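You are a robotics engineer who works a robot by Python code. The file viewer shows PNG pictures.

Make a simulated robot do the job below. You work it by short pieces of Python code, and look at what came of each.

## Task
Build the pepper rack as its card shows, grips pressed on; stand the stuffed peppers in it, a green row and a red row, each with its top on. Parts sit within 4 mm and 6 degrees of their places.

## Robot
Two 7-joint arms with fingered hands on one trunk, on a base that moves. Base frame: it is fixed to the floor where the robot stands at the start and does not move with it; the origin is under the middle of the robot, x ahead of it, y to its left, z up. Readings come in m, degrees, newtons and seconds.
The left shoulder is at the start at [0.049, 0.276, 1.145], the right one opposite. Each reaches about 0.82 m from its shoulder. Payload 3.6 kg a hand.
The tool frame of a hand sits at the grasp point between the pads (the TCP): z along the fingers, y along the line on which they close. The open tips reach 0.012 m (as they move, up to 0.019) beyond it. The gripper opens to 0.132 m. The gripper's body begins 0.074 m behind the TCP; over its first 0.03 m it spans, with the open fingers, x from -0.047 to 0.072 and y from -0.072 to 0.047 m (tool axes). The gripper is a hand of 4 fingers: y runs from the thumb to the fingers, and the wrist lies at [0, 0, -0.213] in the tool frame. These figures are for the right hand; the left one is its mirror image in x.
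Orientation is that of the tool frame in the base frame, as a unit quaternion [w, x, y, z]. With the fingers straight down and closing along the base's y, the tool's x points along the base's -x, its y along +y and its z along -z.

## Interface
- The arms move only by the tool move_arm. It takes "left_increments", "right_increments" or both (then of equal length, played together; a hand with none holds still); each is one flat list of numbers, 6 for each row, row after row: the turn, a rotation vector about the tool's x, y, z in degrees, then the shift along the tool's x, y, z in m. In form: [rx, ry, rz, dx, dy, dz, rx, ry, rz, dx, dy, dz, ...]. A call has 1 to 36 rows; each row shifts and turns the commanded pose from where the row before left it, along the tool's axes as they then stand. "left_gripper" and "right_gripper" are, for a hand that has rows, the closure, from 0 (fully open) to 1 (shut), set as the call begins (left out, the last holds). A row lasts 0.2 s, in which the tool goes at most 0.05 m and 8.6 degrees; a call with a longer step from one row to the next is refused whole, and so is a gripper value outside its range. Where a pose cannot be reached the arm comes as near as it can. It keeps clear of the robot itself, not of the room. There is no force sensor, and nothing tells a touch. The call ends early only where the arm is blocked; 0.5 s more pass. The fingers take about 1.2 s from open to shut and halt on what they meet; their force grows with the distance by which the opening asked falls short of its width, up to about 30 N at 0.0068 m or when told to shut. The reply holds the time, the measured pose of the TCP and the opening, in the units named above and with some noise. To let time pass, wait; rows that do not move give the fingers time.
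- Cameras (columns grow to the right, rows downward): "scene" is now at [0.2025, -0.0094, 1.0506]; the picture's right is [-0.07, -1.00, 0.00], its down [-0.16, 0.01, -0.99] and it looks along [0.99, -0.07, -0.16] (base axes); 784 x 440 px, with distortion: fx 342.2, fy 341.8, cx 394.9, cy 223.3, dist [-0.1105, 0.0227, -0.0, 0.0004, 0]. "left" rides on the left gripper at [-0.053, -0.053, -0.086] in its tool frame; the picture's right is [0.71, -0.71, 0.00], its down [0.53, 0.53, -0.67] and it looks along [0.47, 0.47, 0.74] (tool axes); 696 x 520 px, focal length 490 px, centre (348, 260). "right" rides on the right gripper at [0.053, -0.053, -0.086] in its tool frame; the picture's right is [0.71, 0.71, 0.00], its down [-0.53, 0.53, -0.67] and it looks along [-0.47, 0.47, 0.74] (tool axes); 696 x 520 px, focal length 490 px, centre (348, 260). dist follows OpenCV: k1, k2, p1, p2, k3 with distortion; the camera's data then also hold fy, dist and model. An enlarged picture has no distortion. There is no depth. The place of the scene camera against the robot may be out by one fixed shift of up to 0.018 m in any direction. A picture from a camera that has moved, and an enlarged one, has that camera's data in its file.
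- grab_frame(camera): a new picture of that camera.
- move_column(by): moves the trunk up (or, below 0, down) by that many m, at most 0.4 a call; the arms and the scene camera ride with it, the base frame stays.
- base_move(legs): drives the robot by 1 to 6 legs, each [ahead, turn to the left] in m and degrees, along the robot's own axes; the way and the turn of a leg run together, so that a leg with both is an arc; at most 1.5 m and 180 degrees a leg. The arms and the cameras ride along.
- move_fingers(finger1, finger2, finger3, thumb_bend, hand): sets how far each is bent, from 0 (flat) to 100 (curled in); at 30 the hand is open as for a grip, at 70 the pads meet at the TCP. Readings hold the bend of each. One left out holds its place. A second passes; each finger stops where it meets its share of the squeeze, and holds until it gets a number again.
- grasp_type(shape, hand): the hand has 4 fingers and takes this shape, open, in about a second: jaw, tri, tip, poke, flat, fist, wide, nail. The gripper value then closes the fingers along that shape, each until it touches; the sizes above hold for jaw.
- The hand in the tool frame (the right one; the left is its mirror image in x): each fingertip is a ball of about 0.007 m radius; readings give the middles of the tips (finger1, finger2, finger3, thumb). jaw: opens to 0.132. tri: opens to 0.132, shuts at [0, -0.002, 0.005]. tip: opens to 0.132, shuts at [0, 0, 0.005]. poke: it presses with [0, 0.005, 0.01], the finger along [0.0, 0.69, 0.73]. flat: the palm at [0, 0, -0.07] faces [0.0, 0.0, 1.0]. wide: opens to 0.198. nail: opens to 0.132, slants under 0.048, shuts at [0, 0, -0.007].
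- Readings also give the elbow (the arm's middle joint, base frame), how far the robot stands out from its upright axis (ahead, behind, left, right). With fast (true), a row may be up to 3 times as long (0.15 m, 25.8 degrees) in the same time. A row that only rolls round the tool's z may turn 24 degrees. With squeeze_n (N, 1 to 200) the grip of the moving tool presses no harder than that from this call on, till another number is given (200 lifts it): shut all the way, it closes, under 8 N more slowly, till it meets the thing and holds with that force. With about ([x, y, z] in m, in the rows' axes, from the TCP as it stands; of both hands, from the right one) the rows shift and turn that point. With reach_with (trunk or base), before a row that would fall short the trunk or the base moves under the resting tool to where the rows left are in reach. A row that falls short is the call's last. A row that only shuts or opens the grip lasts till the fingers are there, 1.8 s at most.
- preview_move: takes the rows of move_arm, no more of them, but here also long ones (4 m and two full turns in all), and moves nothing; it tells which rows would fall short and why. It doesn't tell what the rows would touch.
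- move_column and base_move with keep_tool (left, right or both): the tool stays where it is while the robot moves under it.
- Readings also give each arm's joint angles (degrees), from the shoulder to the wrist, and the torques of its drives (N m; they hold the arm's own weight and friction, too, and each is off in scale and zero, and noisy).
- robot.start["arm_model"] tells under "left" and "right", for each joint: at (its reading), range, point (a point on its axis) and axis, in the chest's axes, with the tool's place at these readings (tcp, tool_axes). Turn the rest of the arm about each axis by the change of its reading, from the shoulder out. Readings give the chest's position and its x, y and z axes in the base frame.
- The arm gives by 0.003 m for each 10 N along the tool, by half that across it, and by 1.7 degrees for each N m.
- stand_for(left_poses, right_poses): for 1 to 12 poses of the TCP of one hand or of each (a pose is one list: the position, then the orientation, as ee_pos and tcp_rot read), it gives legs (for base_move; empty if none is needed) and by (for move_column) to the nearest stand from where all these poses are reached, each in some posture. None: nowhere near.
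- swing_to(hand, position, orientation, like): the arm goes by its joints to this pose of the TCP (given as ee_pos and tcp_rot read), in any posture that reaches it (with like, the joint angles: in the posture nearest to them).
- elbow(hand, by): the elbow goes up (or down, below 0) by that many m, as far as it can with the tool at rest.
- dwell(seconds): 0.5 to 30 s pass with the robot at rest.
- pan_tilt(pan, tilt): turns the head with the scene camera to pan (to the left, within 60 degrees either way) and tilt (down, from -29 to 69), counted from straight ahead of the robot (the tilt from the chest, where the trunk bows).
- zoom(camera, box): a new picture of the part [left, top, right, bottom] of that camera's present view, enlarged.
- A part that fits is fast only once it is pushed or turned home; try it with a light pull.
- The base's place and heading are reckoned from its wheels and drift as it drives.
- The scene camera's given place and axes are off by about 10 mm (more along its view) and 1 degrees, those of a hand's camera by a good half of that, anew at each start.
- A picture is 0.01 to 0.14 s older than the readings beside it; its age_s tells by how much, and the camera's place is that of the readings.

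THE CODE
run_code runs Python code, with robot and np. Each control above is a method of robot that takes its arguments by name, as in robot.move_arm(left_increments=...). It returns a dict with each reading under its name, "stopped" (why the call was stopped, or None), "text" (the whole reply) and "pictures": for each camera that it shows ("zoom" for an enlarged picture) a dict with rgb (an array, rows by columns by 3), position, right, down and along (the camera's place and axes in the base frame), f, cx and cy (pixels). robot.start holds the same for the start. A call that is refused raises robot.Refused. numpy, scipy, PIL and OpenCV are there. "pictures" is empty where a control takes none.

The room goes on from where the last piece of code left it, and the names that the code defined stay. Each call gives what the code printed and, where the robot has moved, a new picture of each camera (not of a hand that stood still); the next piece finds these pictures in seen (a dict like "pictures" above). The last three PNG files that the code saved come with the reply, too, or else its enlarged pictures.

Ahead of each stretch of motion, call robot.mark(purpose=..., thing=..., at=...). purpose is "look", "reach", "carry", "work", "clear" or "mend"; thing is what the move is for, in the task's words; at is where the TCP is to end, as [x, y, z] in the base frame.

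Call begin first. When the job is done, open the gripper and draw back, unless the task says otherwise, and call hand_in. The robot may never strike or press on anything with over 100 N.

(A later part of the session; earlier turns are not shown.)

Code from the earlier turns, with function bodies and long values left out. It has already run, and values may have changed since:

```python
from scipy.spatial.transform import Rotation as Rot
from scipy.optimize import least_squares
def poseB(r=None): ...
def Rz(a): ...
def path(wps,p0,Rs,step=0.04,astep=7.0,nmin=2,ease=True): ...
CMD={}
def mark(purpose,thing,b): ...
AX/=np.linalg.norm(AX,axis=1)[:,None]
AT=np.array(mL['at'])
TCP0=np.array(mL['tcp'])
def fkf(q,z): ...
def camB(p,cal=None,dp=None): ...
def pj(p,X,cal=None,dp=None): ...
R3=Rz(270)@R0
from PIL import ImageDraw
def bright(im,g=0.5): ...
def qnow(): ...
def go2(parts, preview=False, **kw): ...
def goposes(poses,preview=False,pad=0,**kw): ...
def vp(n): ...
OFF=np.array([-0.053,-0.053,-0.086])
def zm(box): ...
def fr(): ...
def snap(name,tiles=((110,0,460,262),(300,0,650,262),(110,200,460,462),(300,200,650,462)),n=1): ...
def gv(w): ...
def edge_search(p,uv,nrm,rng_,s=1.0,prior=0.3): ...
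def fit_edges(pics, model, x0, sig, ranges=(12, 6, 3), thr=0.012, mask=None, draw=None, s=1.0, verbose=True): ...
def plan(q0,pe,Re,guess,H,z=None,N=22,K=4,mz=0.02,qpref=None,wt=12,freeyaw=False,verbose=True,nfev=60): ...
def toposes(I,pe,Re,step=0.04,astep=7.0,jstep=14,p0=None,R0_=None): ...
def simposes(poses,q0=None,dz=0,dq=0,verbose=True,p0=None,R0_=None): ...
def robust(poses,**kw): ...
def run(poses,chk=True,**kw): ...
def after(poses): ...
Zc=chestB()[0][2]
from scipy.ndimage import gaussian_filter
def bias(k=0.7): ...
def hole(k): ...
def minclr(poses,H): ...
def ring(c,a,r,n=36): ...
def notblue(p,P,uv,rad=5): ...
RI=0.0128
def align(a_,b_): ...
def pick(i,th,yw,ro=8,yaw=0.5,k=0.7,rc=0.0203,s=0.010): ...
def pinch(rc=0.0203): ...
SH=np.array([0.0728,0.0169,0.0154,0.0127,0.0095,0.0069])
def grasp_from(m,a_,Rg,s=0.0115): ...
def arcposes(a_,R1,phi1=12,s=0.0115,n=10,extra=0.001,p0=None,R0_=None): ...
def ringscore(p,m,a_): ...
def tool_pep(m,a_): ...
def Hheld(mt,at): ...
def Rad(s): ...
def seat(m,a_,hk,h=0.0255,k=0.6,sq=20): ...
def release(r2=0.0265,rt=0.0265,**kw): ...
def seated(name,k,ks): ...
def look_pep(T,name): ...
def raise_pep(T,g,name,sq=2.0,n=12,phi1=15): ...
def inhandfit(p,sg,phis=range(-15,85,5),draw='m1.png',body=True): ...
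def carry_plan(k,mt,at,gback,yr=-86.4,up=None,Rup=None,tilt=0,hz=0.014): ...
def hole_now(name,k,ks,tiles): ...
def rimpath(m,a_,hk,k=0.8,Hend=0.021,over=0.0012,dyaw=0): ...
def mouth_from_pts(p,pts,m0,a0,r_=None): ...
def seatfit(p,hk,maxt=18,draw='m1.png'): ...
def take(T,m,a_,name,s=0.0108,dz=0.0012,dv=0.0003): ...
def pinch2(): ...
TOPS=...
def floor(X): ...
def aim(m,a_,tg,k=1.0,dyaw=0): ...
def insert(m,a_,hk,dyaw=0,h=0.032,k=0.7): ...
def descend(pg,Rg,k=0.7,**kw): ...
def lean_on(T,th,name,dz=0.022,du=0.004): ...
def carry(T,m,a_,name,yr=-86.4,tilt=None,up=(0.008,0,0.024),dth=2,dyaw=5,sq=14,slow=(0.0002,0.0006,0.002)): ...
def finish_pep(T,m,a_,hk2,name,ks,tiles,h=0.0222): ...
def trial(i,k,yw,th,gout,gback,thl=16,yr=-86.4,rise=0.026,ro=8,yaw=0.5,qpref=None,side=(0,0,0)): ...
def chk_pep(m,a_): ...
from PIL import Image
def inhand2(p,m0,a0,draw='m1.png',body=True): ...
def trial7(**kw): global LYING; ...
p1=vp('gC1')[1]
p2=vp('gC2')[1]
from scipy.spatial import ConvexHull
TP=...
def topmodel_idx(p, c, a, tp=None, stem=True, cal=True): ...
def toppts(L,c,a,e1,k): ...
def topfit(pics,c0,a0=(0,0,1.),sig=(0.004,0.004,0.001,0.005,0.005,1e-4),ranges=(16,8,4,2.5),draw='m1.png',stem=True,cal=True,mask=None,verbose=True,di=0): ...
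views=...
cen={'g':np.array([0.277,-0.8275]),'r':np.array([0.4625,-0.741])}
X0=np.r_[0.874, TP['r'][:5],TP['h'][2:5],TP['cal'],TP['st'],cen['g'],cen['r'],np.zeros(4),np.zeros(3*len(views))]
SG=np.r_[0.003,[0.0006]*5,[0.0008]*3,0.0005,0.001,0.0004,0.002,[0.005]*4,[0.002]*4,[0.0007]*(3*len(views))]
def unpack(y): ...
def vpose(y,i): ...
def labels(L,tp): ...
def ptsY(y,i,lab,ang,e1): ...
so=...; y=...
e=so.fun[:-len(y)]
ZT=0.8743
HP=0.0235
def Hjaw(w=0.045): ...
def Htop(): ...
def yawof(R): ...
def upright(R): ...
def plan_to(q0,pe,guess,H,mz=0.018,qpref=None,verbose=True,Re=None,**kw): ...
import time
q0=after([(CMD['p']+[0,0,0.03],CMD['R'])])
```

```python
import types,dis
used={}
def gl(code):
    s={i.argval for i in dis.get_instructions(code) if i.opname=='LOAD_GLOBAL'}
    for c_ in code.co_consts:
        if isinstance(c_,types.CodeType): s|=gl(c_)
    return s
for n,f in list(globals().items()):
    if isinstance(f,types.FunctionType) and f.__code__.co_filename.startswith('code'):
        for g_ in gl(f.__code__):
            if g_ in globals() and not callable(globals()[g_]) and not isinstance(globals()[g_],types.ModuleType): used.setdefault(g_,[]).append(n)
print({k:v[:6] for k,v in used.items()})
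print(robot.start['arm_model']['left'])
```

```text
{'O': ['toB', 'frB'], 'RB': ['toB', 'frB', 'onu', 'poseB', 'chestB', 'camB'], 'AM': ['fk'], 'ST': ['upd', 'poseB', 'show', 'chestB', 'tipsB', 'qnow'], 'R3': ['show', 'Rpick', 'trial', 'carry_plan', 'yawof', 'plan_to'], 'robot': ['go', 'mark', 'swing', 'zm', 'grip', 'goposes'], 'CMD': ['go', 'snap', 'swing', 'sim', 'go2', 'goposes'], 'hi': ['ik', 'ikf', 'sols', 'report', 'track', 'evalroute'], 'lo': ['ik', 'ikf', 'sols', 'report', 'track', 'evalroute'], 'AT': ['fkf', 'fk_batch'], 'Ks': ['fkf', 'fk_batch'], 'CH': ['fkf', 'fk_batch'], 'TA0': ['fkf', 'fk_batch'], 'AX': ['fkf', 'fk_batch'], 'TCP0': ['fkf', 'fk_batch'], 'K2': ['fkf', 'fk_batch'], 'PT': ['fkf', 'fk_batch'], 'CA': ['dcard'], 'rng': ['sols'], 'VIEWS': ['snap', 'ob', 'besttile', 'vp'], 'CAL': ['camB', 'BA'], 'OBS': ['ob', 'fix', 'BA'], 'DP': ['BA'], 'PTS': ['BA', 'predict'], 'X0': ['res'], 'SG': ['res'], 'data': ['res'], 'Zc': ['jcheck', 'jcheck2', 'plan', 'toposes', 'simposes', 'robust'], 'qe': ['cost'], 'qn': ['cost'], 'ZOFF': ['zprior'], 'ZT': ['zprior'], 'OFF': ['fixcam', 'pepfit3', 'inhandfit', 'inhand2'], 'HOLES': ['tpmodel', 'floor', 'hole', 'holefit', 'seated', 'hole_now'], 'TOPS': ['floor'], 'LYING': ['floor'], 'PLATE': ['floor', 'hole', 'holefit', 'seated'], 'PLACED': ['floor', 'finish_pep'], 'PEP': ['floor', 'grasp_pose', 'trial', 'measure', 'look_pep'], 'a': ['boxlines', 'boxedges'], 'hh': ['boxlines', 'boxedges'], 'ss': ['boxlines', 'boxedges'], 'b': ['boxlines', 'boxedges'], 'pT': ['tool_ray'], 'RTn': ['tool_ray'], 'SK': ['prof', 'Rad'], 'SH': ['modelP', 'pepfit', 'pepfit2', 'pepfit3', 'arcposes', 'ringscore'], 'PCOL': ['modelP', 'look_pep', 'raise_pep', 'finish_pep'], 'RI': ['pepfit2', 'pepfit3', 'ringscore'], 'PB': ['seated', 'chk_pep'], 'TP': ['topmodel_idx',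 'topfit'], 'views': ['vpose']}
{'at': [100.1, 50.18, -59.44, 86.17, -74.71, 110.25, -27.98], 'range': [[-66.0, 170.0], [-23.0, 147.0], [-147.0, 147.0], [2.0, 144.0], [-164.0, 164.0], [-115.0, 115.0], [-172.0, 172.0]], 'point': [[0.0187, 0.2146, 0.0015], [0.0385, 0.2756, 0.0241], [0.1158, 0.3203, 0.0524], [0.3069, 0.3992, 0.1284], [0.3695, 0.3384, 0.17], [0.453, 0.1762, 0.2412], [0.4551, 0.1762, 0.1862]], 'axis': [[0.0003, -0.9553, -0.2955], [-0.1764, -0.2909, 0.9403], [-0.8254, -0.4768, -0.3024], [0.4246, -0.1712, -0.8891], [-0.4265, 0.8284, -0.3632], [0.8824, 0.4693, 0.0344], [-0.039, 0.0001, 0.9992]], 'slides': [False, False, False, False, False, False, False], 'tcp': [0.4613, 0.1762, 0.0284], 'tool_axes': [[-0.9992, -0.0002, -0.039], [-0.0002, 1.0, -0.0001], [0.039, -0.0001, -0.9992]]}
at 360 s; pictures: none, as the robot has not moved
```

```python
am=robot.start['arm_model']['left']; PT=np.array(am['point']); print(np.abs(AX-np.array(am['axis'])).max(),TCP0,AT)
pf,Rf,_,_=fkf(qnow(),Zc); print(pf,poseB()[0])
q0=after([(CMD['p']+[0,0,0.03],CMD['R'])]); print(q0.round(0))
for n in TOPS:
    t0=time.time(); pe=np.r_[TOPS[n],ZT+HP+0.005+0.032]
    gs=[[-28,122,-90,112,50,35,q0[6]],[-35,122,-50,105,10,20,q0[6]]] if TOPS[n][1]>-0.84 else [[-30,125,-70,105,30,35,q0[6]],[-10,110,-25,105,-40,25,q0[6]+30]]
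    print(n,end=' '); I,Re=plan_to(q0,pe,gs,Hjaw()); 
    ps=path([(pe-[0,0,0.032],Re)],pe,Re,0.01,4,ease=False); d=simposes(ps,q0=I['Q'][-1],p0=pe,R0_=Re); print('   yaw',yawof(Re).round(0),round(time.time()-t0,1))
```

```text
4.520348042302835e-05 [0.4613 0.1762 0.0284] [100.1   50.18 -59.44  86.17 -74.71 110.25 -27.98]
[ 0.3937 -0.437   0.9588] [ 0.392  -0.4376  0.9531]
[ -31.  110. -111.  104.   75.   53. -106.]
gD plan end [ -29.  119.  -58.   92.   -1.   25. -110.] {'hor': 0.152, 'zc': 0.009, 'card': 0.105, 'hcard': 0.226, 'wall': 0.035, 'shelf': 0.055, 'mar': 23.349, 'tilt': 2.753, 'sv': 0.049, 'len': 0.323, 'err': 0.0, 'cost': 5.045}
  sim n 4 [ -31.  113.  -53.   89.  -12.   23. -101.] mar 28 dq 3 err 0.0001 clr [0.104 0.045 0.086]
   yaw 155.0 2.7
rD plan end [ -40.  125.  -49.  104.   12.   17. -108.] {'hor': 0.162, 'zc': 0.009, 'card': 0.105, 'hcard': 0.226, 'wall': 0.06, 'shelf': 0.043, 'mar': 18.891, 'tilt': 2.856, 'sv': 0.048, 'len': 0.323, 'err': 0.0, 'cost': 5.076}
  sim n 4 [ -53.  120.  -34.  100.    3.   15. -100.] mar 13 dq 5 err 0.0 clr [0.11  0.092 0.069]
   yaw 164.0 1.5
gC plan end [-48. 134. -18. 135.  45. -15. -97.] {'hor': 0.468, 'zc': 0.009, 'card': 0.084, 'hcard': 0.165, 'wall': 0.114, 'shelf': 0.04, 'mar': 9.482, 'tilt': 5.613, 'sv': 0.039, 'len': 0.432, 'err': 0.0, 'cost': 12.272}
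  sim n 4 [-65. 129.  -3. 130.  44. -19. -98.] mar 1 dq 5 err 0.0 clr [0.084 0.213 0.06 ]
   yaw -173.0 2.3
rC plan end [ -45.  129.  -20.  120.  -78.   15. -101.] {'hor': 0.262, 'zc': 0.009, 'card': 0.105, 'hcard': 0.187, 'wall': 0.066, 'shelf': 0.054, 'mar': 17.563, 'tilt': 17.313, 'sv': 0.037, 'len': 0.458, 'err': 0.0, 'cost': 14.31}
  sim n 4 [-63. 129.  -4. 116. -88.  13. -92.] mar 3 dq 5 err 0.0 clr [0.113 0.212 0.062]
   yaw 64.0 5.9
gB plan end [-19. 101. -17. 113. -93.  53.  93.] {'hor': 0.3, 'zc': 0.009, 'card': 0.094, 'hcard': 0.226, 'wall': 0.062, 'shelf': 0.066, 'mar': 26.238, 'tilt': 19.627, 'sv': 0.044, 'len': 0.51, 'err': 0.0, 'cost': 23.519}
  sim n 4 [ -15.   93.  -21.  110. -100.   56.   93.] mar 31 dq 2 err 0.0001 clr [0.084 0.169 0.164]
   yaw -104.0 5.4
rB plan end [   7.   93.  -34.   95.  -89.   63. -137.] {'hor': 0.331, 'zc': 0.009, 'card': 0.084, 'hcard': 0.226, 'wall': 0.062, 'shelf': 0.054, 'mar': 23.158, 'tilt': 14.638, 'sv': 0.065, 'len': 0.567, 'err': 0.0, 'cost': 18.553}
  sim n 4 [   8.   88.  -36.   92.  -93.   61. -137.] mar 35 dq 1 err 0.0 clr [0.076 0.16  0.202]
   yaw 39.0 2.2
gA plan end [   9.   90.  -33.  107.  -98.   67. -143.] {'hor': 0.341, 'zc': 0.009, 'card': 0.082, 'hcard': 0.19, 'wall': 0.077, 'shelf': 0.053, 'mar': 17.674, 'tilt': 17.574, 'sv': 0.065, 'len': 0.579, 'err': 0.0, 'cost': 20.272}
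  sim n 4 [   9.   85.  -35.  104. -102.   65. -143.] mar 29 dq 1 err 0.0 clr [0.071 0.171 0.215]
   yaw 17.0 2.8
rA plan end [  28.   78.  -42.   88.  -98.   75. -130.] {'hor': 0.413, 'zc': 0.009, 'card': 0.067, 'hcard': 0.226, 'wall': 0.062, 'shelf': 0.06, 'mar': 24.865, 'tilt': 19.84, 'sv': 0.072, 'len': 0.663, 'err': 0.0, 'cost': 24.817}
  sim n 4 [  27.   75.  -43.   85. -101.   73. -131.] mar 40 dq 1 err 0.0 clr [0.061 0.189 0.249]
   yaw 37.0 3.3
at 360 s; pictures: none, as the robot has not moved
```

```python
def plan_out(n,gs,rise=(0.005,0.014,0.03),Re=None,qpref=None,hov=0.032,**kw):
    ps0=[(CMD['p']+[0,0,z],CMD['R']) for z in rise]; q0=after(ps0)
    pg=np.r_[TOPS[n],ZT+HP+0.005]; pe=pg+[0,0,hov]
    if Re is not None: pg=np.r_[TOPS[n],ZT+HP]-0.005*Re[:,2]; pe=pg+[0,0,hov]
    gs=[[q0[j] if x_ is None else x_ for j,x_ in enumerate(g_)] for g_ in gs]
    I,Re=plan_to(q0,pe,gs,Hjaw(),qpref=qpref,Re=Re,**kw); ps1=toposes(I,pe,Re,step=0.042,p0=ps0[-1][0],R0_=ps0[-1][1])
    ps2=path([(pg,Re)],pe,Re,0.01,4,ease=False); ok=robust(ps0+ps1+ps2); print(' ok',ok,'yaw',yawof(Re).round(0),'n',len(ps1),'clr',minclr(ps1,Hjaw()))
    return dict(n=n,ps0=ps0,ps1=ps1,Re=Re,pg=pg,I=I,ok=ok)
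GNEAR=[[-28,122,-90,112,50,35,None],[-35,122,-50,105,10,20,None]]
U=plan_out('rD',GNEAR)
assert U['ok']
run(U['ps0'],squeeze_n=40)
mark('reach','red top',U['pg']); run(U['ps1'],left_gripper=gv(0.05))
p=fr(); print(pj(p,np.r_[TOPS['rD'],ZT+0.012]))
```

```text
plan end [ -40.  125.  -49.  104.   12.   17. -108.] {'hor': 0.162, 'zc': 0.009, 'card': 0.105, 'hcard': 0.226, 'wall': 0.06, 'shelf': 0.043, 'mar': 18.89, 'tilt': 2.855, 'sv': 0.048, 'len': 0.323, 'err': 0.0, 'cost': 5.075}
  sim n 22 [-52. 120. -35. 100.   2.  15. -99.] mar 14 dq 6 err 0.0001 clr [0.102 0.092 0.043]
  sim n 22 [ -56.  119.  -30.   99.    3.   14. -100.] mar 10 dq 6 err 0.0001 clr [0.106 0.092 0.042]
  sim n 22 [-48. 120. -39. 100.   1.  15. -99.] mar 18 dq 6 err 0.0001 clr [0.098 0.092 0.043]
 ok True yaw 164.0 n 15 clr [0.018 0.027 0.026 0.043 0.061 0.079 0.073 0.068 0.062 0.058 0.05  0.029 0.023 0.019 0.016]
t 361.2 stopped None | tcp [ 0.3908 -0.438   0.985 ] rot vs R3 [  -1.14   -1.66 -104.69] open 0.0878 fingers
  q [-32.4, 110.3, -112.0, 103.6, 75.3, 54.9, -106.4] elbow [ 0.3698 -0.6648  1.3697] chest [-0.2111 -0.6843  1.2707] bend [3.0, 57.0, 0.0, 58.0]
  tips [[-0.0985, 0.0, -0.0107], [0.0001, 0.0286, 0.005], [0.0977, 0.0, -0.0106], [0.0002, -0.0268, 0.0052]] tau [-4.26, 10.31, -4.42, -1.92, 0.03, -0.05, 0.11]
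  err [-0.0027  0.0019  0.0027] [-0.16 -0.2   0.3 ]
t 364.5 stopped None | tcp [ 0.4633 -0.7418  0.9357] rot vs R3 [  0.16  -0.03 163.79] open 0.051 jaw
  q [-38.0, 126.1, -51.4, 103.6, 14.2, 18.4, -110.1] elbow [ 0.3495 -0.7431  1.4078] chest [-0.211  -0.6846  1.2704] bend [55.0, 55.0, 55.0, 54.0]
  tips [[-0.0314, -0.0011, 0.0049], [-0.0005, 0.0325, 0.0054], [0.0321, -0.0002, 0.0045], [0.001, -0.0318, 0.0052]] tau [3.03, 8.61, -0.64, -2.03, 0.18, -0.21, -0.02]
  err [0.0006 0.0002 0.0009] [ 0.04  0.11 -0.02]
[362.56   159.9861]
at 365 s; pictures: scene, left
```

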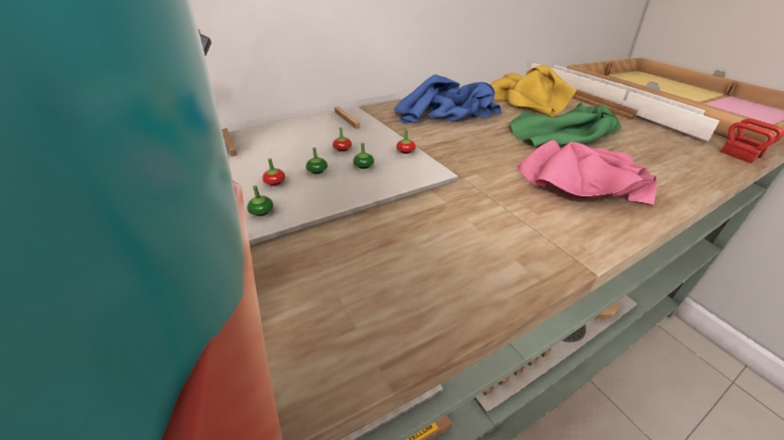

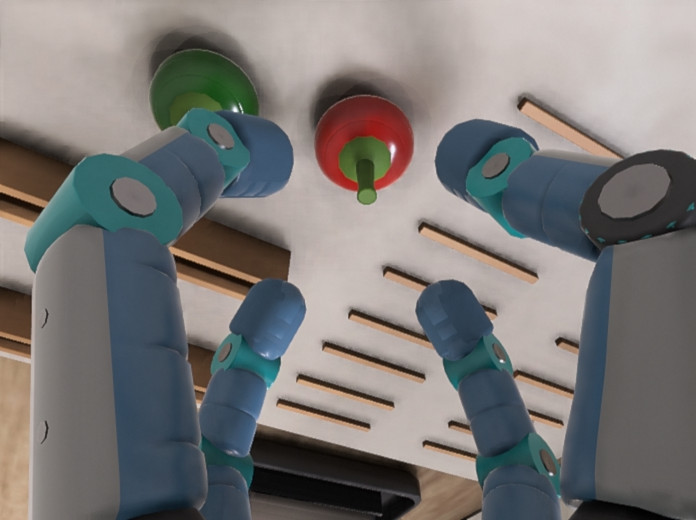

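```python
def look_top(U,name,box=(255,70,475,235)):
    v=snap(name,tiles=(box,)); c0=np.r_[TOPS[U['n']],ZT]; p=v['tiles'][0]
    best=None
    for du,dv in [(0,0),(0.003,0),(-0.003,0),(0,0.003),(0,-0.003)]:
        c,a,inl,x=topfit([p],c0+[du,dv,0],sig=(0.004,0.004,0.002,0.002,0.002,1e-5),ranges=(24,12,6,3),draw=None,verbose=False)
        if best is None or inl>best[1]: best=(c,inl)
    c,a,inl,x=topfit([p],best[0],sig=(0.004,0.004,0.003,0.002,0.002,1e-5),ranges=(4,2.5))
    cam=camB(p)[0]; zz=ZT+0.5*np.clip(c[2]-ZT,-0.002,0.002); c=cam+(c-cam)*(zz-cam[2])/(c[2]-cam[2]); print('use',c); return c
c=look_top(U,'T0')
```

```text
top [ 0.4619 -0.742   0.8742] axis [-0. -0.  1.] tilt 0.0 k 1.0 n 135 inl 118 med 0.44
use [ 0.4619 -0.742   0.8743]
at 365 s; pictures: m1.png
```

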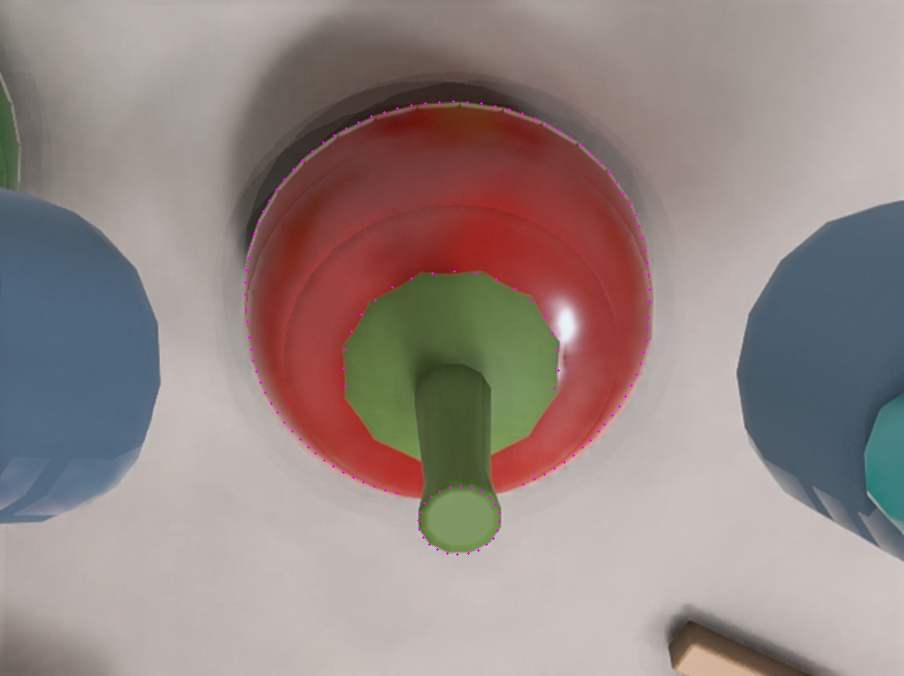

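```python
def down_top(U,c,name,w=0.034):
    Re=U['Re']; pg=c+[0,0,HP]-0.005*Re[:,2]; U['pg']=pg
    tg=pg-(0.5*bias(1)+0.5*np.array([0.0012,0.0008,0.0008]))
    go2([([(tg+[0,0,0.012],Re)],0.012,4),([(tg,Re)],0.007,4)],left_gripper=gv(w))
    v=snap(name,tiles=((240,100,500,294),)); c2,a,inl,x=topfit([v['tiles'][0]],c,sig=(0.003,0.003,0.003,0.002,0.002,1e-5),ranges=(16,8,4,2.5))
    R=poseB()[1]; o=R.T@(c2+[0,0,HP]-CMD['est']); print('stem in tool',o.round(4)); return c2,o
c2,o=down_top(U,c,'T0b')
```

```text
t 365.8 stopped None | tcp [ 0.4615 -0.7404  0.9036] rot vs R3 [  0.16  -0.03 163.9 ] open 0.0307 jaw
  q [-47.3, 120.7, -40.2, 101.0, 6.5, 15.0, -103.3] elbow [ 0.3584 -0.7323  1.3907] chest [-0.211  -0.6846  1.2704] bend [64.0, 65.0, 65.0, 61.0]
  tips [[-0.0182, 0.0002, 0.0029], [0.0, 0.0172, 0.0029], [0.017, 0.0003, 0.0029], [-0.001, -0.0198, 0.0032]] tau [3.0, 7.68, -0.22, -2.02, 0.14, -0.1, 0.03]
  err [0.0006 0.0021 0.0015] [0.04 0.11 0.09]
top [ 0.4626 -0.7419  0.8741] axis [ 0.001 -0.014  1.   ] tilt 0.8 k 1.0 n 79 inl 73 med 0.3
stem in tool [-0.0014 -0.0011  0.0059]
at 366 s; pictures: scene, left, m1.png
```

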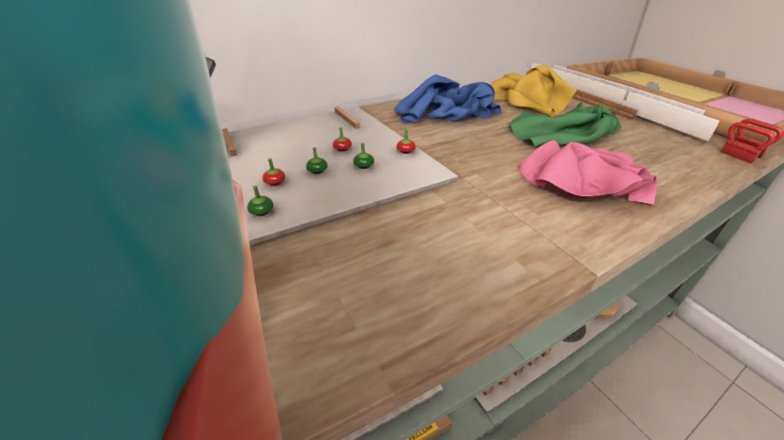

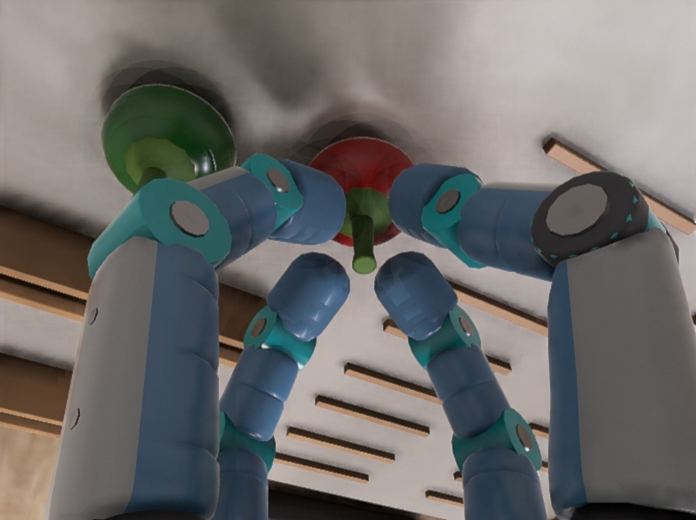

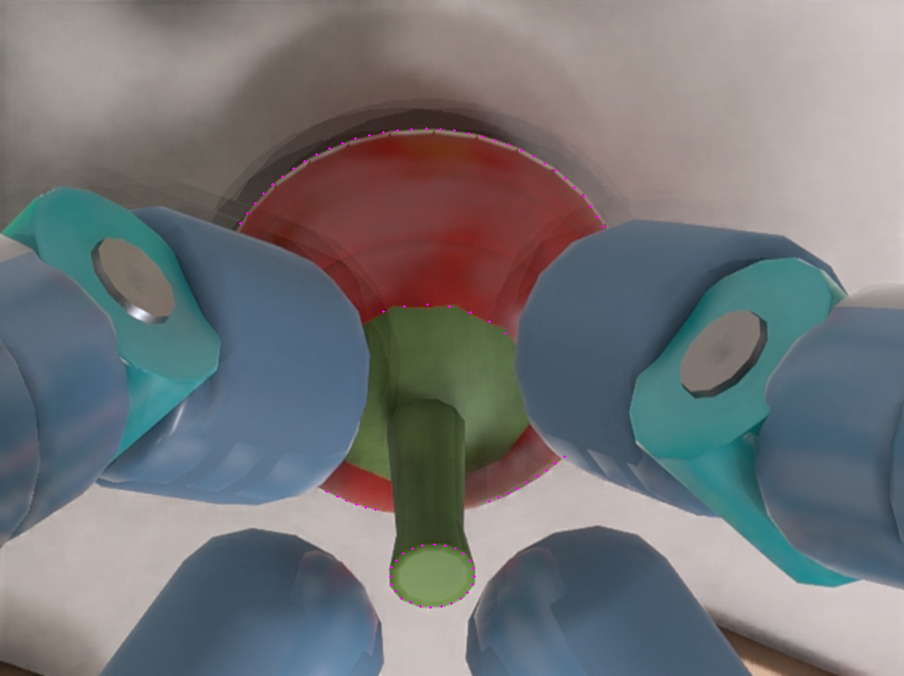

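```python
def close_top(U,c2,o,name,sq=7):
    R=CMD['R']; d=R@((o-[0,0,0.005])*0.8); d=d if np.linalg.norm(d)>0.0006 else d*0
    goposes([(CMD['p']+d,R)],pad=4,left_gripper=1.0,squeeze_n=sq)
    v=snap(name,tiles=((240,100,500,294),)); c3,a,inl,x=topfit([v['tiles'][0]],c2,sig=(0.002,0.002,0.0007,0.05,0.05,1e-5),ranges=(12,6,3))
    R=poseB()[1]; print('stem in tool',(R.T@(c3+a*HP-CMD['est'])).round(4),'axis',(R.T@a).round(3)); return c3,a
c3,a3=close_top(U,c2,o,'T0c')
```

```text
t 367.4 stopped None | tcp [ 0.4631 -0.7408  0.902 ] rot vs R3 [  0.16  -0.03 163.9 ] open 0.0002 jaw
  q [-48.5, 120.5, -38.8, 100.4, 5.5, 15.2, -102.2] elbow [ 0.358  -0.7332  1.3867] chest [-0.2112 -0.6846  1.2704] bend [69.0, 69.0, 70.0, 70.0]
  tips [[-0.009, 0.0, 0.0061], [0.0003, 0.0095, 0.005], [0.0072, 0.0, 0.0059], [0.0006, -0.0063, 0.0054]] tau [1.7, 6.95, 0.05, -2.16, 0.08, -0.17, 0.1]
  err [0.0013 0.0029 0.0007] [0.04 0.11 0.09]
top [ 0.4653 -0.7434  0.8771] axis [0.008 0.149 0.989] tilt 8.6 k 1.0 n 34 inl 26 med 0.36
stem in tool [-0.002   0.0014  0.0016] axis [ 0.036  0.145 -0.989]
at 367 s; pictures: scene, left, m1.png
```

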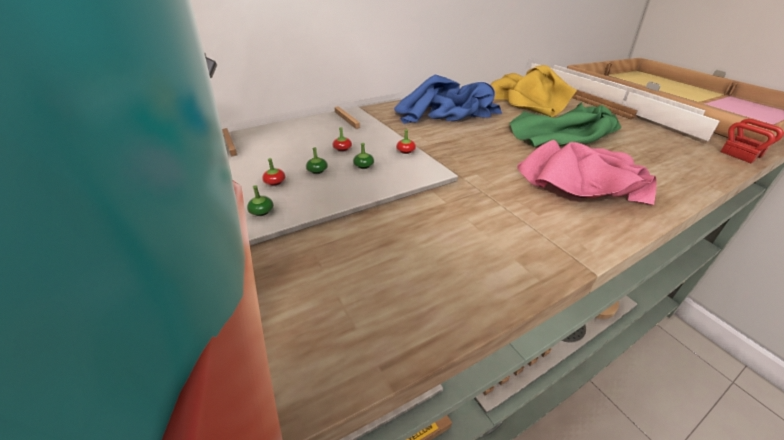

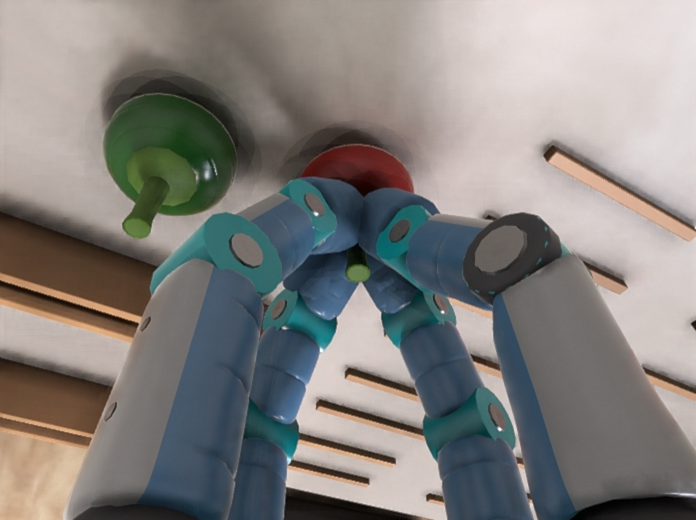

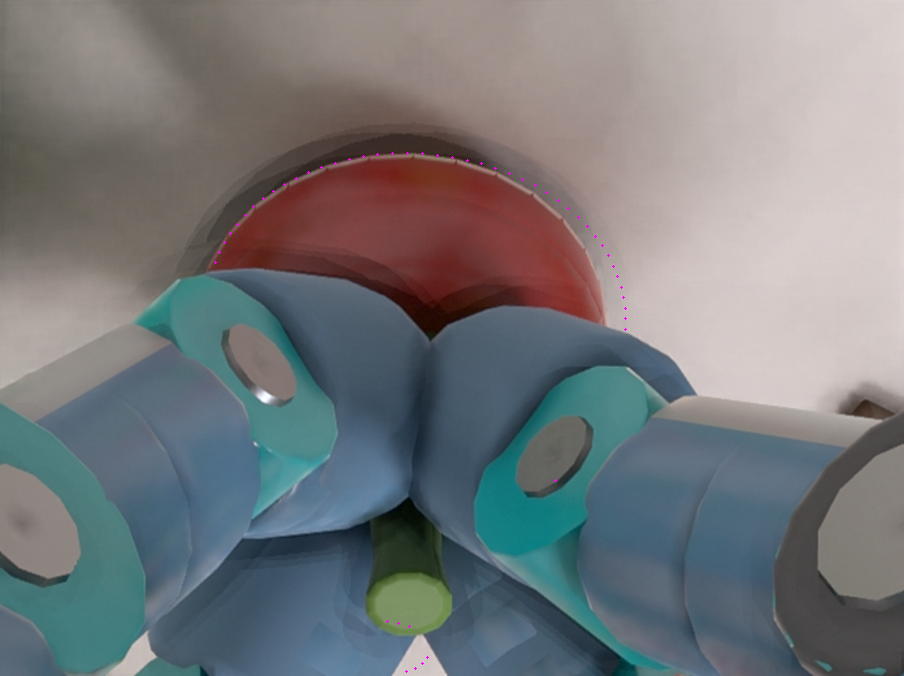

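```python
def fingermask(p):
    if '_fm' not in p:
        from scipy.ndimage import maximum_filter,binary_closing,binary_fill_holes
        g=gaussian_filter(p['rgb'].astype(float),(1,1,0)); b=((g[...,2]>g[...,0]*1.18+4)&(g[...,2]>g[...,1]*0.85))
        p['_fm']=maximum_filter(binary_fill_holes(binary_closing(b,iterations=3)),size=int(3+p['f']/200))
    return p['_fm']
def heldfit(p,ct0,at0,draw='m1.png',sz=0.0006,verbose=True,spread=1.0):
    # ct0: rim centre, at0: up axis, both in the tool frame
    R=poseB()[1]; t=camB(p,np.zeros(6))[0]-R@OFF; fm=fingermask(p); h,w=fm.shape
    def pose(x):
        at=np.array([x[3],x[4],-1.]); at/=np.linalg.norm(at); return t+R@x[:3],R@at
    def pts(x):
        c,a=pose(x); L,e1,e2=topmodel_idx(p,c,a,cal=False); P,Pt=toppts(L,c,a,e1,1.0); uv=pj(p,P); st=L[:,1]>0.03
        ok=(uv[:,0]>12)&(uv[:,0]<w-12)&(uv[:,1]>12)&(uv[:,1]<h-12); ii=np.clip(uv.round().astype(int),0,[w-1,h-1])
        near=uv[:,1]<pj(p,c+a*0.006)[1]
        ok&=st|(near&~fm[ii[:,1],ii[:,0]]); tg=pj(p,Pt)-uv; tg/=np.linalg.norm(tg,axis=1)[:,None]; return L[ok],e1,uv[ok],np.stack([-tg[:,1],tg[:,0]],1)[ok],st[ok]
    x0=np.r_[ct0,at0[0]/abs(at0[2]),at0[1]/abs(at0[2])]; sig=np.array([0.003,0.003,sz,0.1,0.1])
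    # stem end by colour
    im=gaussian_filter(p['rgb'].astype(float),(1.5,1.5,0)); s0=pj(p,pose(x0)[0]+pose(x0)[1]*TP['st'][1]); yy,xx=np.mgrid[:h,:w]
    gm=(im[...,1]>im[...,2]*1.25)&(im[...,1]>im[...,0]*1.05)&(np.hypot(xx-s0[0],yy-s0[1])<0.007*p['f']/0.11); val=np.where(gm,im[...,1],0); top_=val>0.8*val.max(); sc_=np.array([xx[top_].mean(),yy[top_].mean()])
    out=[]
    for dx in np.array([-0.0015,0,0.0015])*spread:
      for dy in np.array([-0.0015,0,0.0015])*spread:
        x=x0+[dx,dy,0,0,0]
        f=lambda z:pj(p,pose(np.r_[x[:3],z])[0]+pose(np.r_[x[:3],z])[1]*TP['st'][1])-sc_
        x[3:]=least_squares(f,x[3:]).x
        for rg in (10,5,2.5):
            L,e1,uv,nr,st=pts(x); r_=rg*p['f']/1000; tt,s_=edge_search(p,uv,nr,r_,1.0)
            if rg>3: t2,s2=edge_search(p,uv,nr,3*p['f']/1000,1.0); tt=np.where(st,t2,tt); s_=np.where(st,s2,s_)
            g=(s_>0.012)&(np.abs(tt)<r_-0.3); mm=uv[g]+tt[g,None]*nr[g]
            res=lambda y:np.r_[((pj(p,toppts(L[g],*pose(y),e1,1.0)[0])-mm)*nr[g]).sum(1)*1000/p['f']*0.7,(y-x0)/sig]
            so=least_squares(res,x,loss='cauchy',f_scale=max(0.7,rg/5),x_scale=sig,max_nfev=20); x=so.x
        e=so.fun[:-5]; out.append((np.sum(np.minimum(s_[g],0.06)*(np.abs(e)<0.8)),x,len(e),np.median(np.abs(e))))
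    sc,x,n,md=max(out,key=lambda o:o[0]); c,a=pose(x); at=R.T@a
    if verbose: print('held: rim',c.round(4),'axis',a.round(3),'tilt',np.degrees(np.arccos(a[2])).round(1),'| tool rim',x[:3].round(4),'axis',at.round(3),'pinch',(x[:3]+at*(x[2]-0.0055)/abs(at[2])).round(4),'n',n,'med',md.round(2),'sc',round(sc,2))
    if draw:
        s_=1.3; I_=Image.fromarray(bright(p['rgb'],0.75)).resize((int(696*s_),int(520*s_)),Image.BICUBIC); d=ImageDraw.Draw(I_)
        for a_1,b_1 in (pts(x)[2]+0.5)*s_-0.5: d.ellipse([a_1-1,b_1-1,a_1+1,b_1+1],fill=(255,0,255))
        I_.save(draw)
    return x[:3],at
R=poseB()[1]; p=vp('T0c')[1]; fr()
ct,at=heldfit(p,R.T@(np.array([0.4626,-0.7419,0.8745])-CMD['est']),np.array([0,0,-1.]))
```

```text
held: rim [ 0.465  -0.7404  0.8748] axis [ 0.011 -0.026  1.   ] tilt 1.6 | tool rim [-0.0016  0.0007  0.0272] axis [-0.015 -0.022 -1.   ] pinch [-0.002   0.0002  0.0055] n 64 med 0.24 sc 3.41
at 367 s; pictures: m1.png
```

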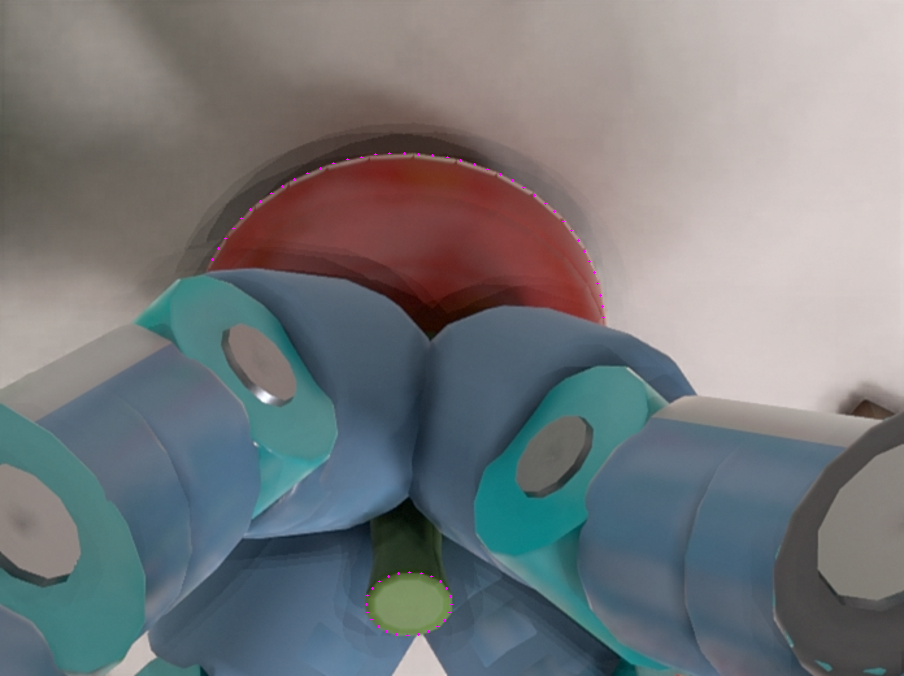

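```python
HM=0.0203
def plan_back(k,ct,at,gs,gap=0.04,lift=(0.003,0.011,0.024),yr=None,qpref=None,**kw):
    ps0=[(CMD['p']+[0,0,z],CMD['R']) for z in lift]; q0=after(ps0); mk=hole(k)+[0,0,HM]
    gs=[[q0[j] if x_ is None else x_ for j,x_ in enumerate(g_)] for g_ in gs]
    if yr is None:
        I,Re=plan_to(q0,mk+[0,0,gap+ct[2]],gs,Htop(),qpref=qpref,verbose=False,**kw); yr=yawof(Re); gs=[list(I['Q'][i]) for i in (6,11,17,22)]
    Re=Rz(yr)@R3; Re=align(Re@at,np.array([0,0,1.]))@Re; pe=mk+[0,0,gap]-Re@ct
    I,Re=plan_to(q0,pe,gs,Htop(),Re=Re,mz=0.02,qpref=qpref,**kw); ps1=toposes(I,pe,Re,step=0.04,p0=ps0[-1][0],R0_=ps0[-1][1])
    ps2=path([(pe-[0,0,gap],Re)],pe,Re,0.01,4,ease=False); ok=robust(ps0+ps1+ps2); print(' ok',ok,'yaw',round(yr),'n',len(ps1),'clr',minclr(ps1,Htop()))
    return dict(k=k,ps=ps0+ps1,Re=Re,ok=ok,mk=mk,I=I)
GB=[[-30,128,-70,112,30,32,None],[-28,112,-115,100,75,55,None]]
V=plan_back(4,ct,at,GB)
```

```text
plan end [ -54.   87. -113.   76.   83.   75. -106.] {'hor': 0.853, 'zc': -0.017, 'card': 0.097, 'hcard': 0.258, 'wall': 0.071, 'shelf': 0.04, 'mar': 11.871, 'tilt': 19.726, 'sv': 0.037, 'len': 0.493, 'err': 0.0, 'cost': 17.24}
  sim n 30 [ -49.   84. -114.   74.   85.   71. -106.] mar 12 dq 13 err 0.0 clr [0.088 0.093 0.04 ]
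  sim n 30 [ -46.   83. -118.   74.   87.   73. -106.] mar 12 dq 14 err 0.0 clr [0.089 0.093 0.037]
  sim n 30 [ -52.   84. -110.   75.   83.   71. -106.] mar 11 dq 13 err 0.0 clr [0.087 0.093 0.043]
 ok True yaw -103 n 22 clr [-0.015 -0.009  0.001  0.009  0.029  0.035  0.044  0.052  0.058  0.064  0.061  0.048  0.035  0.027  0.024  0.02   0.02   0.028  0.037  0.031  0.029
  0.029]
at 367 s; pictures: none, as the robot has not moved
```

```python
del TOPS['rD']
V=plan_back(4,ct,at,GB); print(np.c_[V['I']['p'],V['I']['Q'].round(0)][::2].round(3))
```

```text
plan end [ -56.   87. -110.   74.   79.   74.    3.] {'hor': 0.882, 'zc': 0.011, 'card': 0.097, 'hcard': 0.193, 'wall': 0.095, 'shelf': 0.039, 'mar': 10.32, 'tilt': 27.143, 'sv': 0.033, 'len': 0.511, 'err': 0.0, 'cost': 23.888}
  sim n 39 [ -52.   84. -109.   72.   80.   69.    3.] mar 11 dq 6 err 0.0001 clr [0.09  0.093 0.039]
  sim n 39 [ -49.   83. -114.   72.   82.   70.    3.] mar 12 dq 6 err 0.0001 clr [0.091 0.093 0.037]
  sim n 39 [ -55.   85. -105.   72.   78.   69.    4.] mar 8 dq 6 err 0.0001 clr [0.089 0.093 0.041]
 ok True yaw 3 n 31 clr [0.015 0.022 0.026 0.029 0.031 0.033 0.036 0.042 0.054 0.059 0.044 0.028 0.02  0.02  0.02  0.019 0.02  0.02  0.022 0.024 0.026 0.027 0.029 0.033
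 0.035 0.038 0.038 0.034 0.034 0.029 0.029]
[[   0.462   -0.744    0.925  -42.     124.     -45.     103.       9.      16.    -105.   ]
 [   0.445   -0.721    0.933  -44.     127.     -48.     108.      14.      14.    -100.   ]
 [   0.432   -0.696    0.94   -44.     130.     -50.     113.      19.      10.     -95.   ]
 [   0.422   -0.667    0.943  -44.     130.     -53.     118.      26.       4.     -89.   ]
 [   0.418   -0.632    0.95   -43.     130.     -57.     121.      31.      -2.     -83.   ]
 [   0.42    -0.597    0.967  -40.     131.     -63.     124.      34.      -6.     -79.   ]
 [   0.421   -0.556    0.991  -37.     132.     -71.     124.      36.      -5.     -75.   ]
 [   0.41    -0.499    1.006  -37.     130.     -83.     120.      44.       6.     -66.   ]
 [   0.404   -0.44     1.014  -38.     123.     -95.     111.      58.      25.     -53.   ]
 [   0.416   -0.384    1.023  -43.     113.    -104.     100.      70.      46.     -36.   ]
 [   0.414   -0.327    1.025  -49.     100.    -109.      87.      76.      61.     -17.   ]
 [   0.383   -0.272    1.023  -56.      87.    -110.      74.      79.      74.       3.   ]]
at 367 s; pictures: none, as the robot has not moved
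```

```python
res_=[]
for yr in (-130,-110,-90,-70):
  for gs in ([[-30,128,-70,112,30,32,None],[-30,118,-100,108,60,50,None],[-30,95,-125,78,85,68,None]],):
    print(yr); V=plan_back(4,ct,at,gs,yr=yr,gap=0.034); res_.append(V)
```

```text
-130
plan end [ -52.   86. -115.   76.   84.   76. -133.] {'hor': 0.26, 'zc': 0.011, 'card': 0.095, 'hcard': 0.262, 'wall': 0.059, 'shelf': 0.045, 'mar': 13.52, 'tilt': 6.026, 'sv': 0.046, 'len': 0.491, 'err': 0.0, 'cost': 11.334}
  sim n 24 [ -49.   83. -116.   74.   86.   73. -133.] mar 12 dq 7 err 0.0 clr [0.087 0.093 0.045]
  sim n 24 [ -47.   82. -118.   73.   87.   73. -133.] mar 12 dq 7 err 0.0 clr [0.089 0.093 0.042]
  sim n 24 [ -50.   83. -114.   74.   85.   73. -133.] mar 12 dq 7 err 0.0 clr [0.085 0.093 0.048]
 ok True yaw -130 n 17 clr [0.012 0.023 0.028 0.037 0.054 0.061 0.064 0.072 0.046 0.026 0.024 0.02  0.023 0.024 0.024 0.023 0.023]
-110
plan end [ -53.   86. -114.   76.   84.   75. -113.] {'hor': 0.291, 'zc': 0.011, 'card': 0.095, 'hcard': 0.262, 'wall': 0.061, 'shelf': 0.044, 'mar': 13.185, 'tilt': 6.349, 'sv': 0.046, 'len': 0.491, 'err': 0.0, 'cost': 11.254}
  sim n 25 [ -49.   83. -115.   74.   85.   72. -113.] mar 12 dq 7 err 0.0 clr [0.088 0.093 0.044]
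  sim n 25 [ -48.   83. -117.   74.   86.   72. -113.] mar 12 dq 7 err 0.0 clr [0.09  0.093 0.041]
  sim n 25 [ -51.   84. -113.   75.   84.   72. -113.] mar 12 dq 7 err 0.0 clr [0.086 0.093 0.047]
 ok True yaw -110 n 18 clr [0.013 0.024 0.029 0.038 0.055 0.062 0.065 0.073 0.057 0.036 0.025 0.028 0.018 0.026 0.023 0.024 0.023 0.023]
-90
plan end [ -53.   86. -114.   76.   83.   74.  -93.] {'hor': 0.212, 'zc': 0.011, 'card': 0.095, 'hcard': 0.26, 'wall': 0.059, 'shelf': 0.044, 'mar': 13.378, 'tilt': 5.536, 'sv': 0.046, 'len': 0.491, 'err': 0.0, 'cost': 11.105}
  sim n 26 [ -49.   84. -115.   74.   85.   71.  -92.] mar 12 dq 7 err 0.0001 clr [0.088 0.093 0.044]
  sim n 26 [ -47.   83. -117.   74.   86.   72.  -93.] mar 12 dq 7 err 0.0 clr [0.09  0.093 0.041]
  sim n 26 [ -51.   84. -112.   75.   84.   71.  -92.] mar 12 dq 7 err 0.0001 clr [0.086 0.093 0.047]
 ok True yaw -90 n 19 clr [0.012 0.025 0.03  0.034 0.046 0.057 0.06  0.068 0.074 0.059 0.038 0.023 0.025 0.019 0.027 0.024 0.024 0.023 0.023]
-70
plan end [ -53.   87. -113.   76.   83.   74.  -72.] {'hor': 0.217, 'zc': 0.011, 'card': 0.096, 'hcard': 0.26, 'wall': 0.059, 'shelf': 0.043, 'mar': 13.14, 'tilt': 5.383, 'sv': 0.046, 'len': 0.491, 'err': 0.0, 'cost': 11.199}
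  sim n 28 [ -49.   84. -114.   74.   84.   70.  -72.] mar 12 dq 7 err 0.0001 clr [0.089 0.093 0.043]
  sim n 28 [ -48.   83. -116.   74.   85.   71.  -72.] mar 12 dq 7 err 0.0001 clr [0.091 0.093 0.04 ]
  sim n 28 [ -51.   85. -111.   75.   83.   70.  -72.] mar 12 dq 7 err 0.0001 clr [0.087 0.093 0.046]
 ok True yaw -70 n 21 clr [0.012 0.024 0.032 0.033 0.04  0.056 0.062 0.065 0.072 0.071 0.052 0.034 0.023 0.025 0.022 0.019 0.025 0.023 0.023 0.023 0.023]
at 367 s; pictures: none, as the robot has not moved
```

```python
GB4=[[-30,128,-70,112,30,32,None],[-30,118,-100,108,60,50,None],[-45,90,-118,78,85,72,None]]
V=res_[0]; mark('carry','red top',V['mk']+[0,0,0.028]); run(V['ps'],squeeze_n=10)
v=snap('T0d',tiles=((240,100,500,294),(250,50,480,222)))
ct,at=heldfit(v['tiles'][0],ct,at)
```

```text
t 372.1 stopped None | tcp [ 0.3792 -0.2698  1.0184] rot vs R3 [   1.55   -1.04 -129.8 ] open 0.001 jaw
  q [-52.7, 84.7, -116.3, 74.0, 84.7, 77.8, -132.1] elbow [ 0.3513 -0.5526  1.2891] chest [-0.2111 -0.6842  1.2713] bend [69.0, 69.0, 70.0, 71.0]
  tips [[-0.0086, 0.0, 0.0057], [-0.0006, 0.008, 0.004], [0.0064, 0.0003, 0.0049], [0.0006, -0.0063, 0.0054]] tau [-9.15, 9.46, -5.3, -0.61, 0.14, -0.21, 0.05]
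  err [-0.0004  0.0044  0.0017] [-0.09  0.06  0.19]
held: rim [ 0.3807 -0.2695  0.9917] axis [-0.004  0.068  0.998] tilt 3.9 | tool rim [-0.0012 -0.0002  0.0265] axis [-0.063  0.024 -0.998] pinch [-0.0025  0.0003  0.0055] n 66 med 0.41 sc 3.25
at 372 s; pictures: scene, left, m1.png
```

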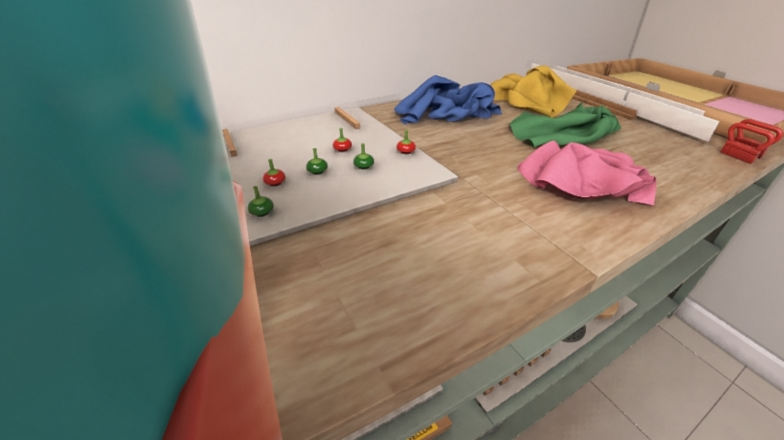

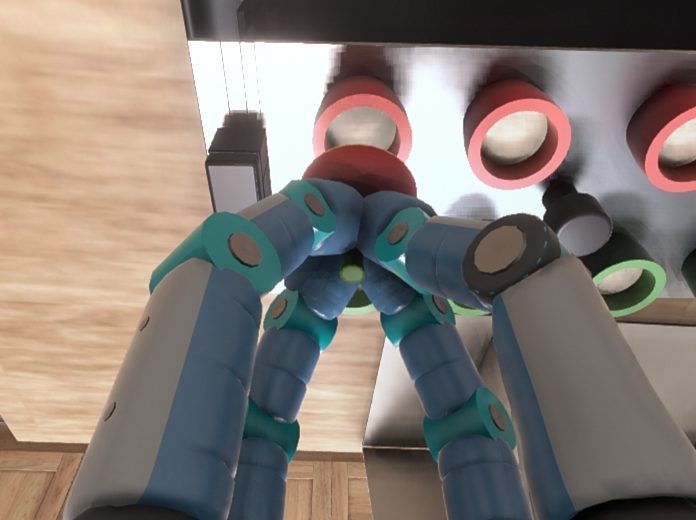

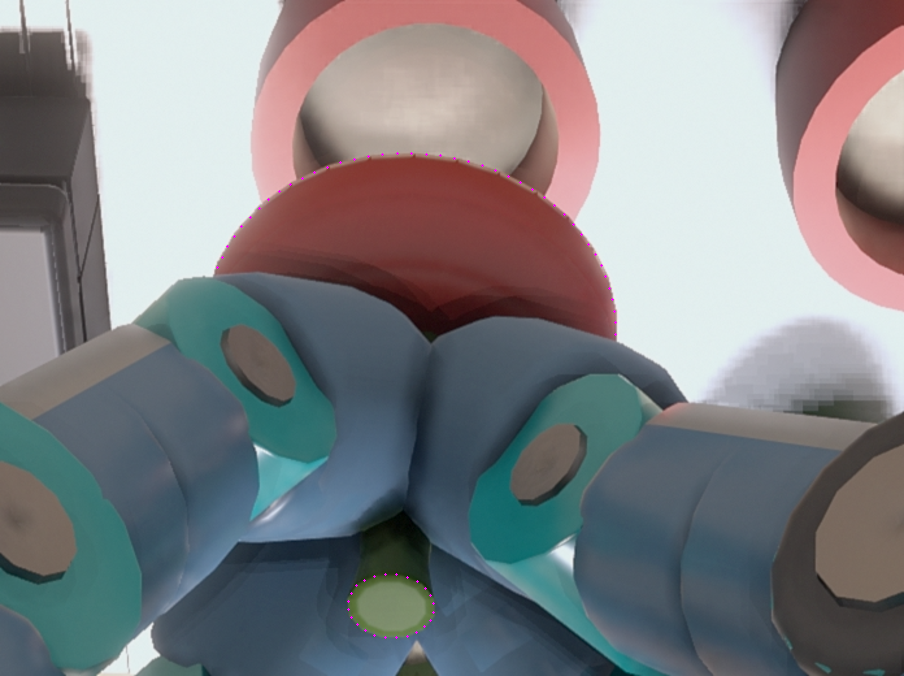

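```python
def mouthfit(p,k,ct=None,at=None,draw='m1.png',m0=None,sz=0.001,a0=None,st=0.03):
    R=poseB()[1]; t=camB(p,np.zeros(6))[0]-R@OFF; a0=np.array([0,0,-1.]) if a0 is None else a0; m0=hole(k)+[0,0,HM] if m0 is None else m0
    if ct is not None:
        c,a=t+R@ct,R@at; Pp=np.vstack([ring(c+a*h_,a,r_+0.0012,36)[0] for r_,h_ in zip(TP['r'],TP['h'])]); hs=ConvexHull(pj(p,Pp)).equations
    def mask(p,P,uv):
        ok=notblue(p,P,uv)
        if ct is not None: ok&=(uv@hs[:,:2].T+hs[:,2]).max(1)>0
        return ok
    def model(x,p):
        a_=a0+[x[3],x[4],0]; a_/=np.linalg.norm(a_); L=[ring(x[:3],a_,SH[1],64),ring(x[:3],a_,RI,52)]; return np.vstack([l[0] for l in L]),np.vstack([l[1] for l in L])
    def score(mm):
        P,T_=model(np.r_[mm,0,0],p); uv=pj(p,P); tg=pj(p,T_)-uv; tg/=np.linalg.norm(tg,axis=1)[:,None]; ok=mask(p,P,uv); t_,s_=edge_search(p,uv[ok],np.stack([-tg[:,1],tg[:,0]],1)[ok],2.5); return np.minimum(s_,0.03).sum()
    G=[m0+[du,dv,0] for du in np.arange(-0.004,0.0041,0.0008) for dv in np.arange(-0.004,0.0041,0.0008)]; ms=max(G,key=score)
    x,sd,e=fit_edges([p],model,np.r_[ms,0,0],[0.003,0.003,sz,st,st],ranges=(5,3,2),mask=mask,draw=(p,draw,1.3) if draw else None,verbose=False)
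    a_=a0+[x[3],x[4],0]; a_/=np.linalg.norm(a_); print('mouth',k,x[:3].round(4),'vs',(x[:3]-hole(k)).round(4),'axis',a_.round(3),'tilt',np.degrees(np.arccos(-a_[2])).round(1),'n',len(e),'med',np.median(np.abs(e)).round(2),'sd',sd.round(4)); return x[:3],a_
mk,ak=mouthfit(v['tiles'][1],4,ct,at)
def boxat(X,hw=0.024):
    p=fr(); uv=pj(p,X); s=hw*p['f']/((X-camB(p)[0])@camB(p)[1][:,2]); w_=s*696/520*1.05; s*=1.05
    l=np.clip(uv[0]-w_,0,696-2*w_); t_=np.clip(uv[1]-s,0,520-2*s); return tuple(int(round(z)) for z in (l,t_,l+2*w_,t_+2*s))
p5=zm(boxat(hole(5)+[0,0,HM])); m5,a5=mouthfit(p5,5,draw='m2.png')
```

```text
mouth 4 [ 0.3792 -0.2722  0.956 ] vs [-0.0017  0.0003  0.0208] axis [ 0.002  0.007 -1.   ] tilt 0.4 n 67 med 0.18 sd [0.0002 0.0001 0.0004 0.0171 0.0107]
mouth 5 [ 0.3827 -0.3249  0.9571] vs [-0.0015  0.0005  0.0219] axis [-0.002 -0.02  -1.   ] tilt 1.2 n 116 med 0.18 sd [0.0001 0.0001 0.0003 0.0052 0.0053]
at 372 s; pictures: m1.png, m2.png
```

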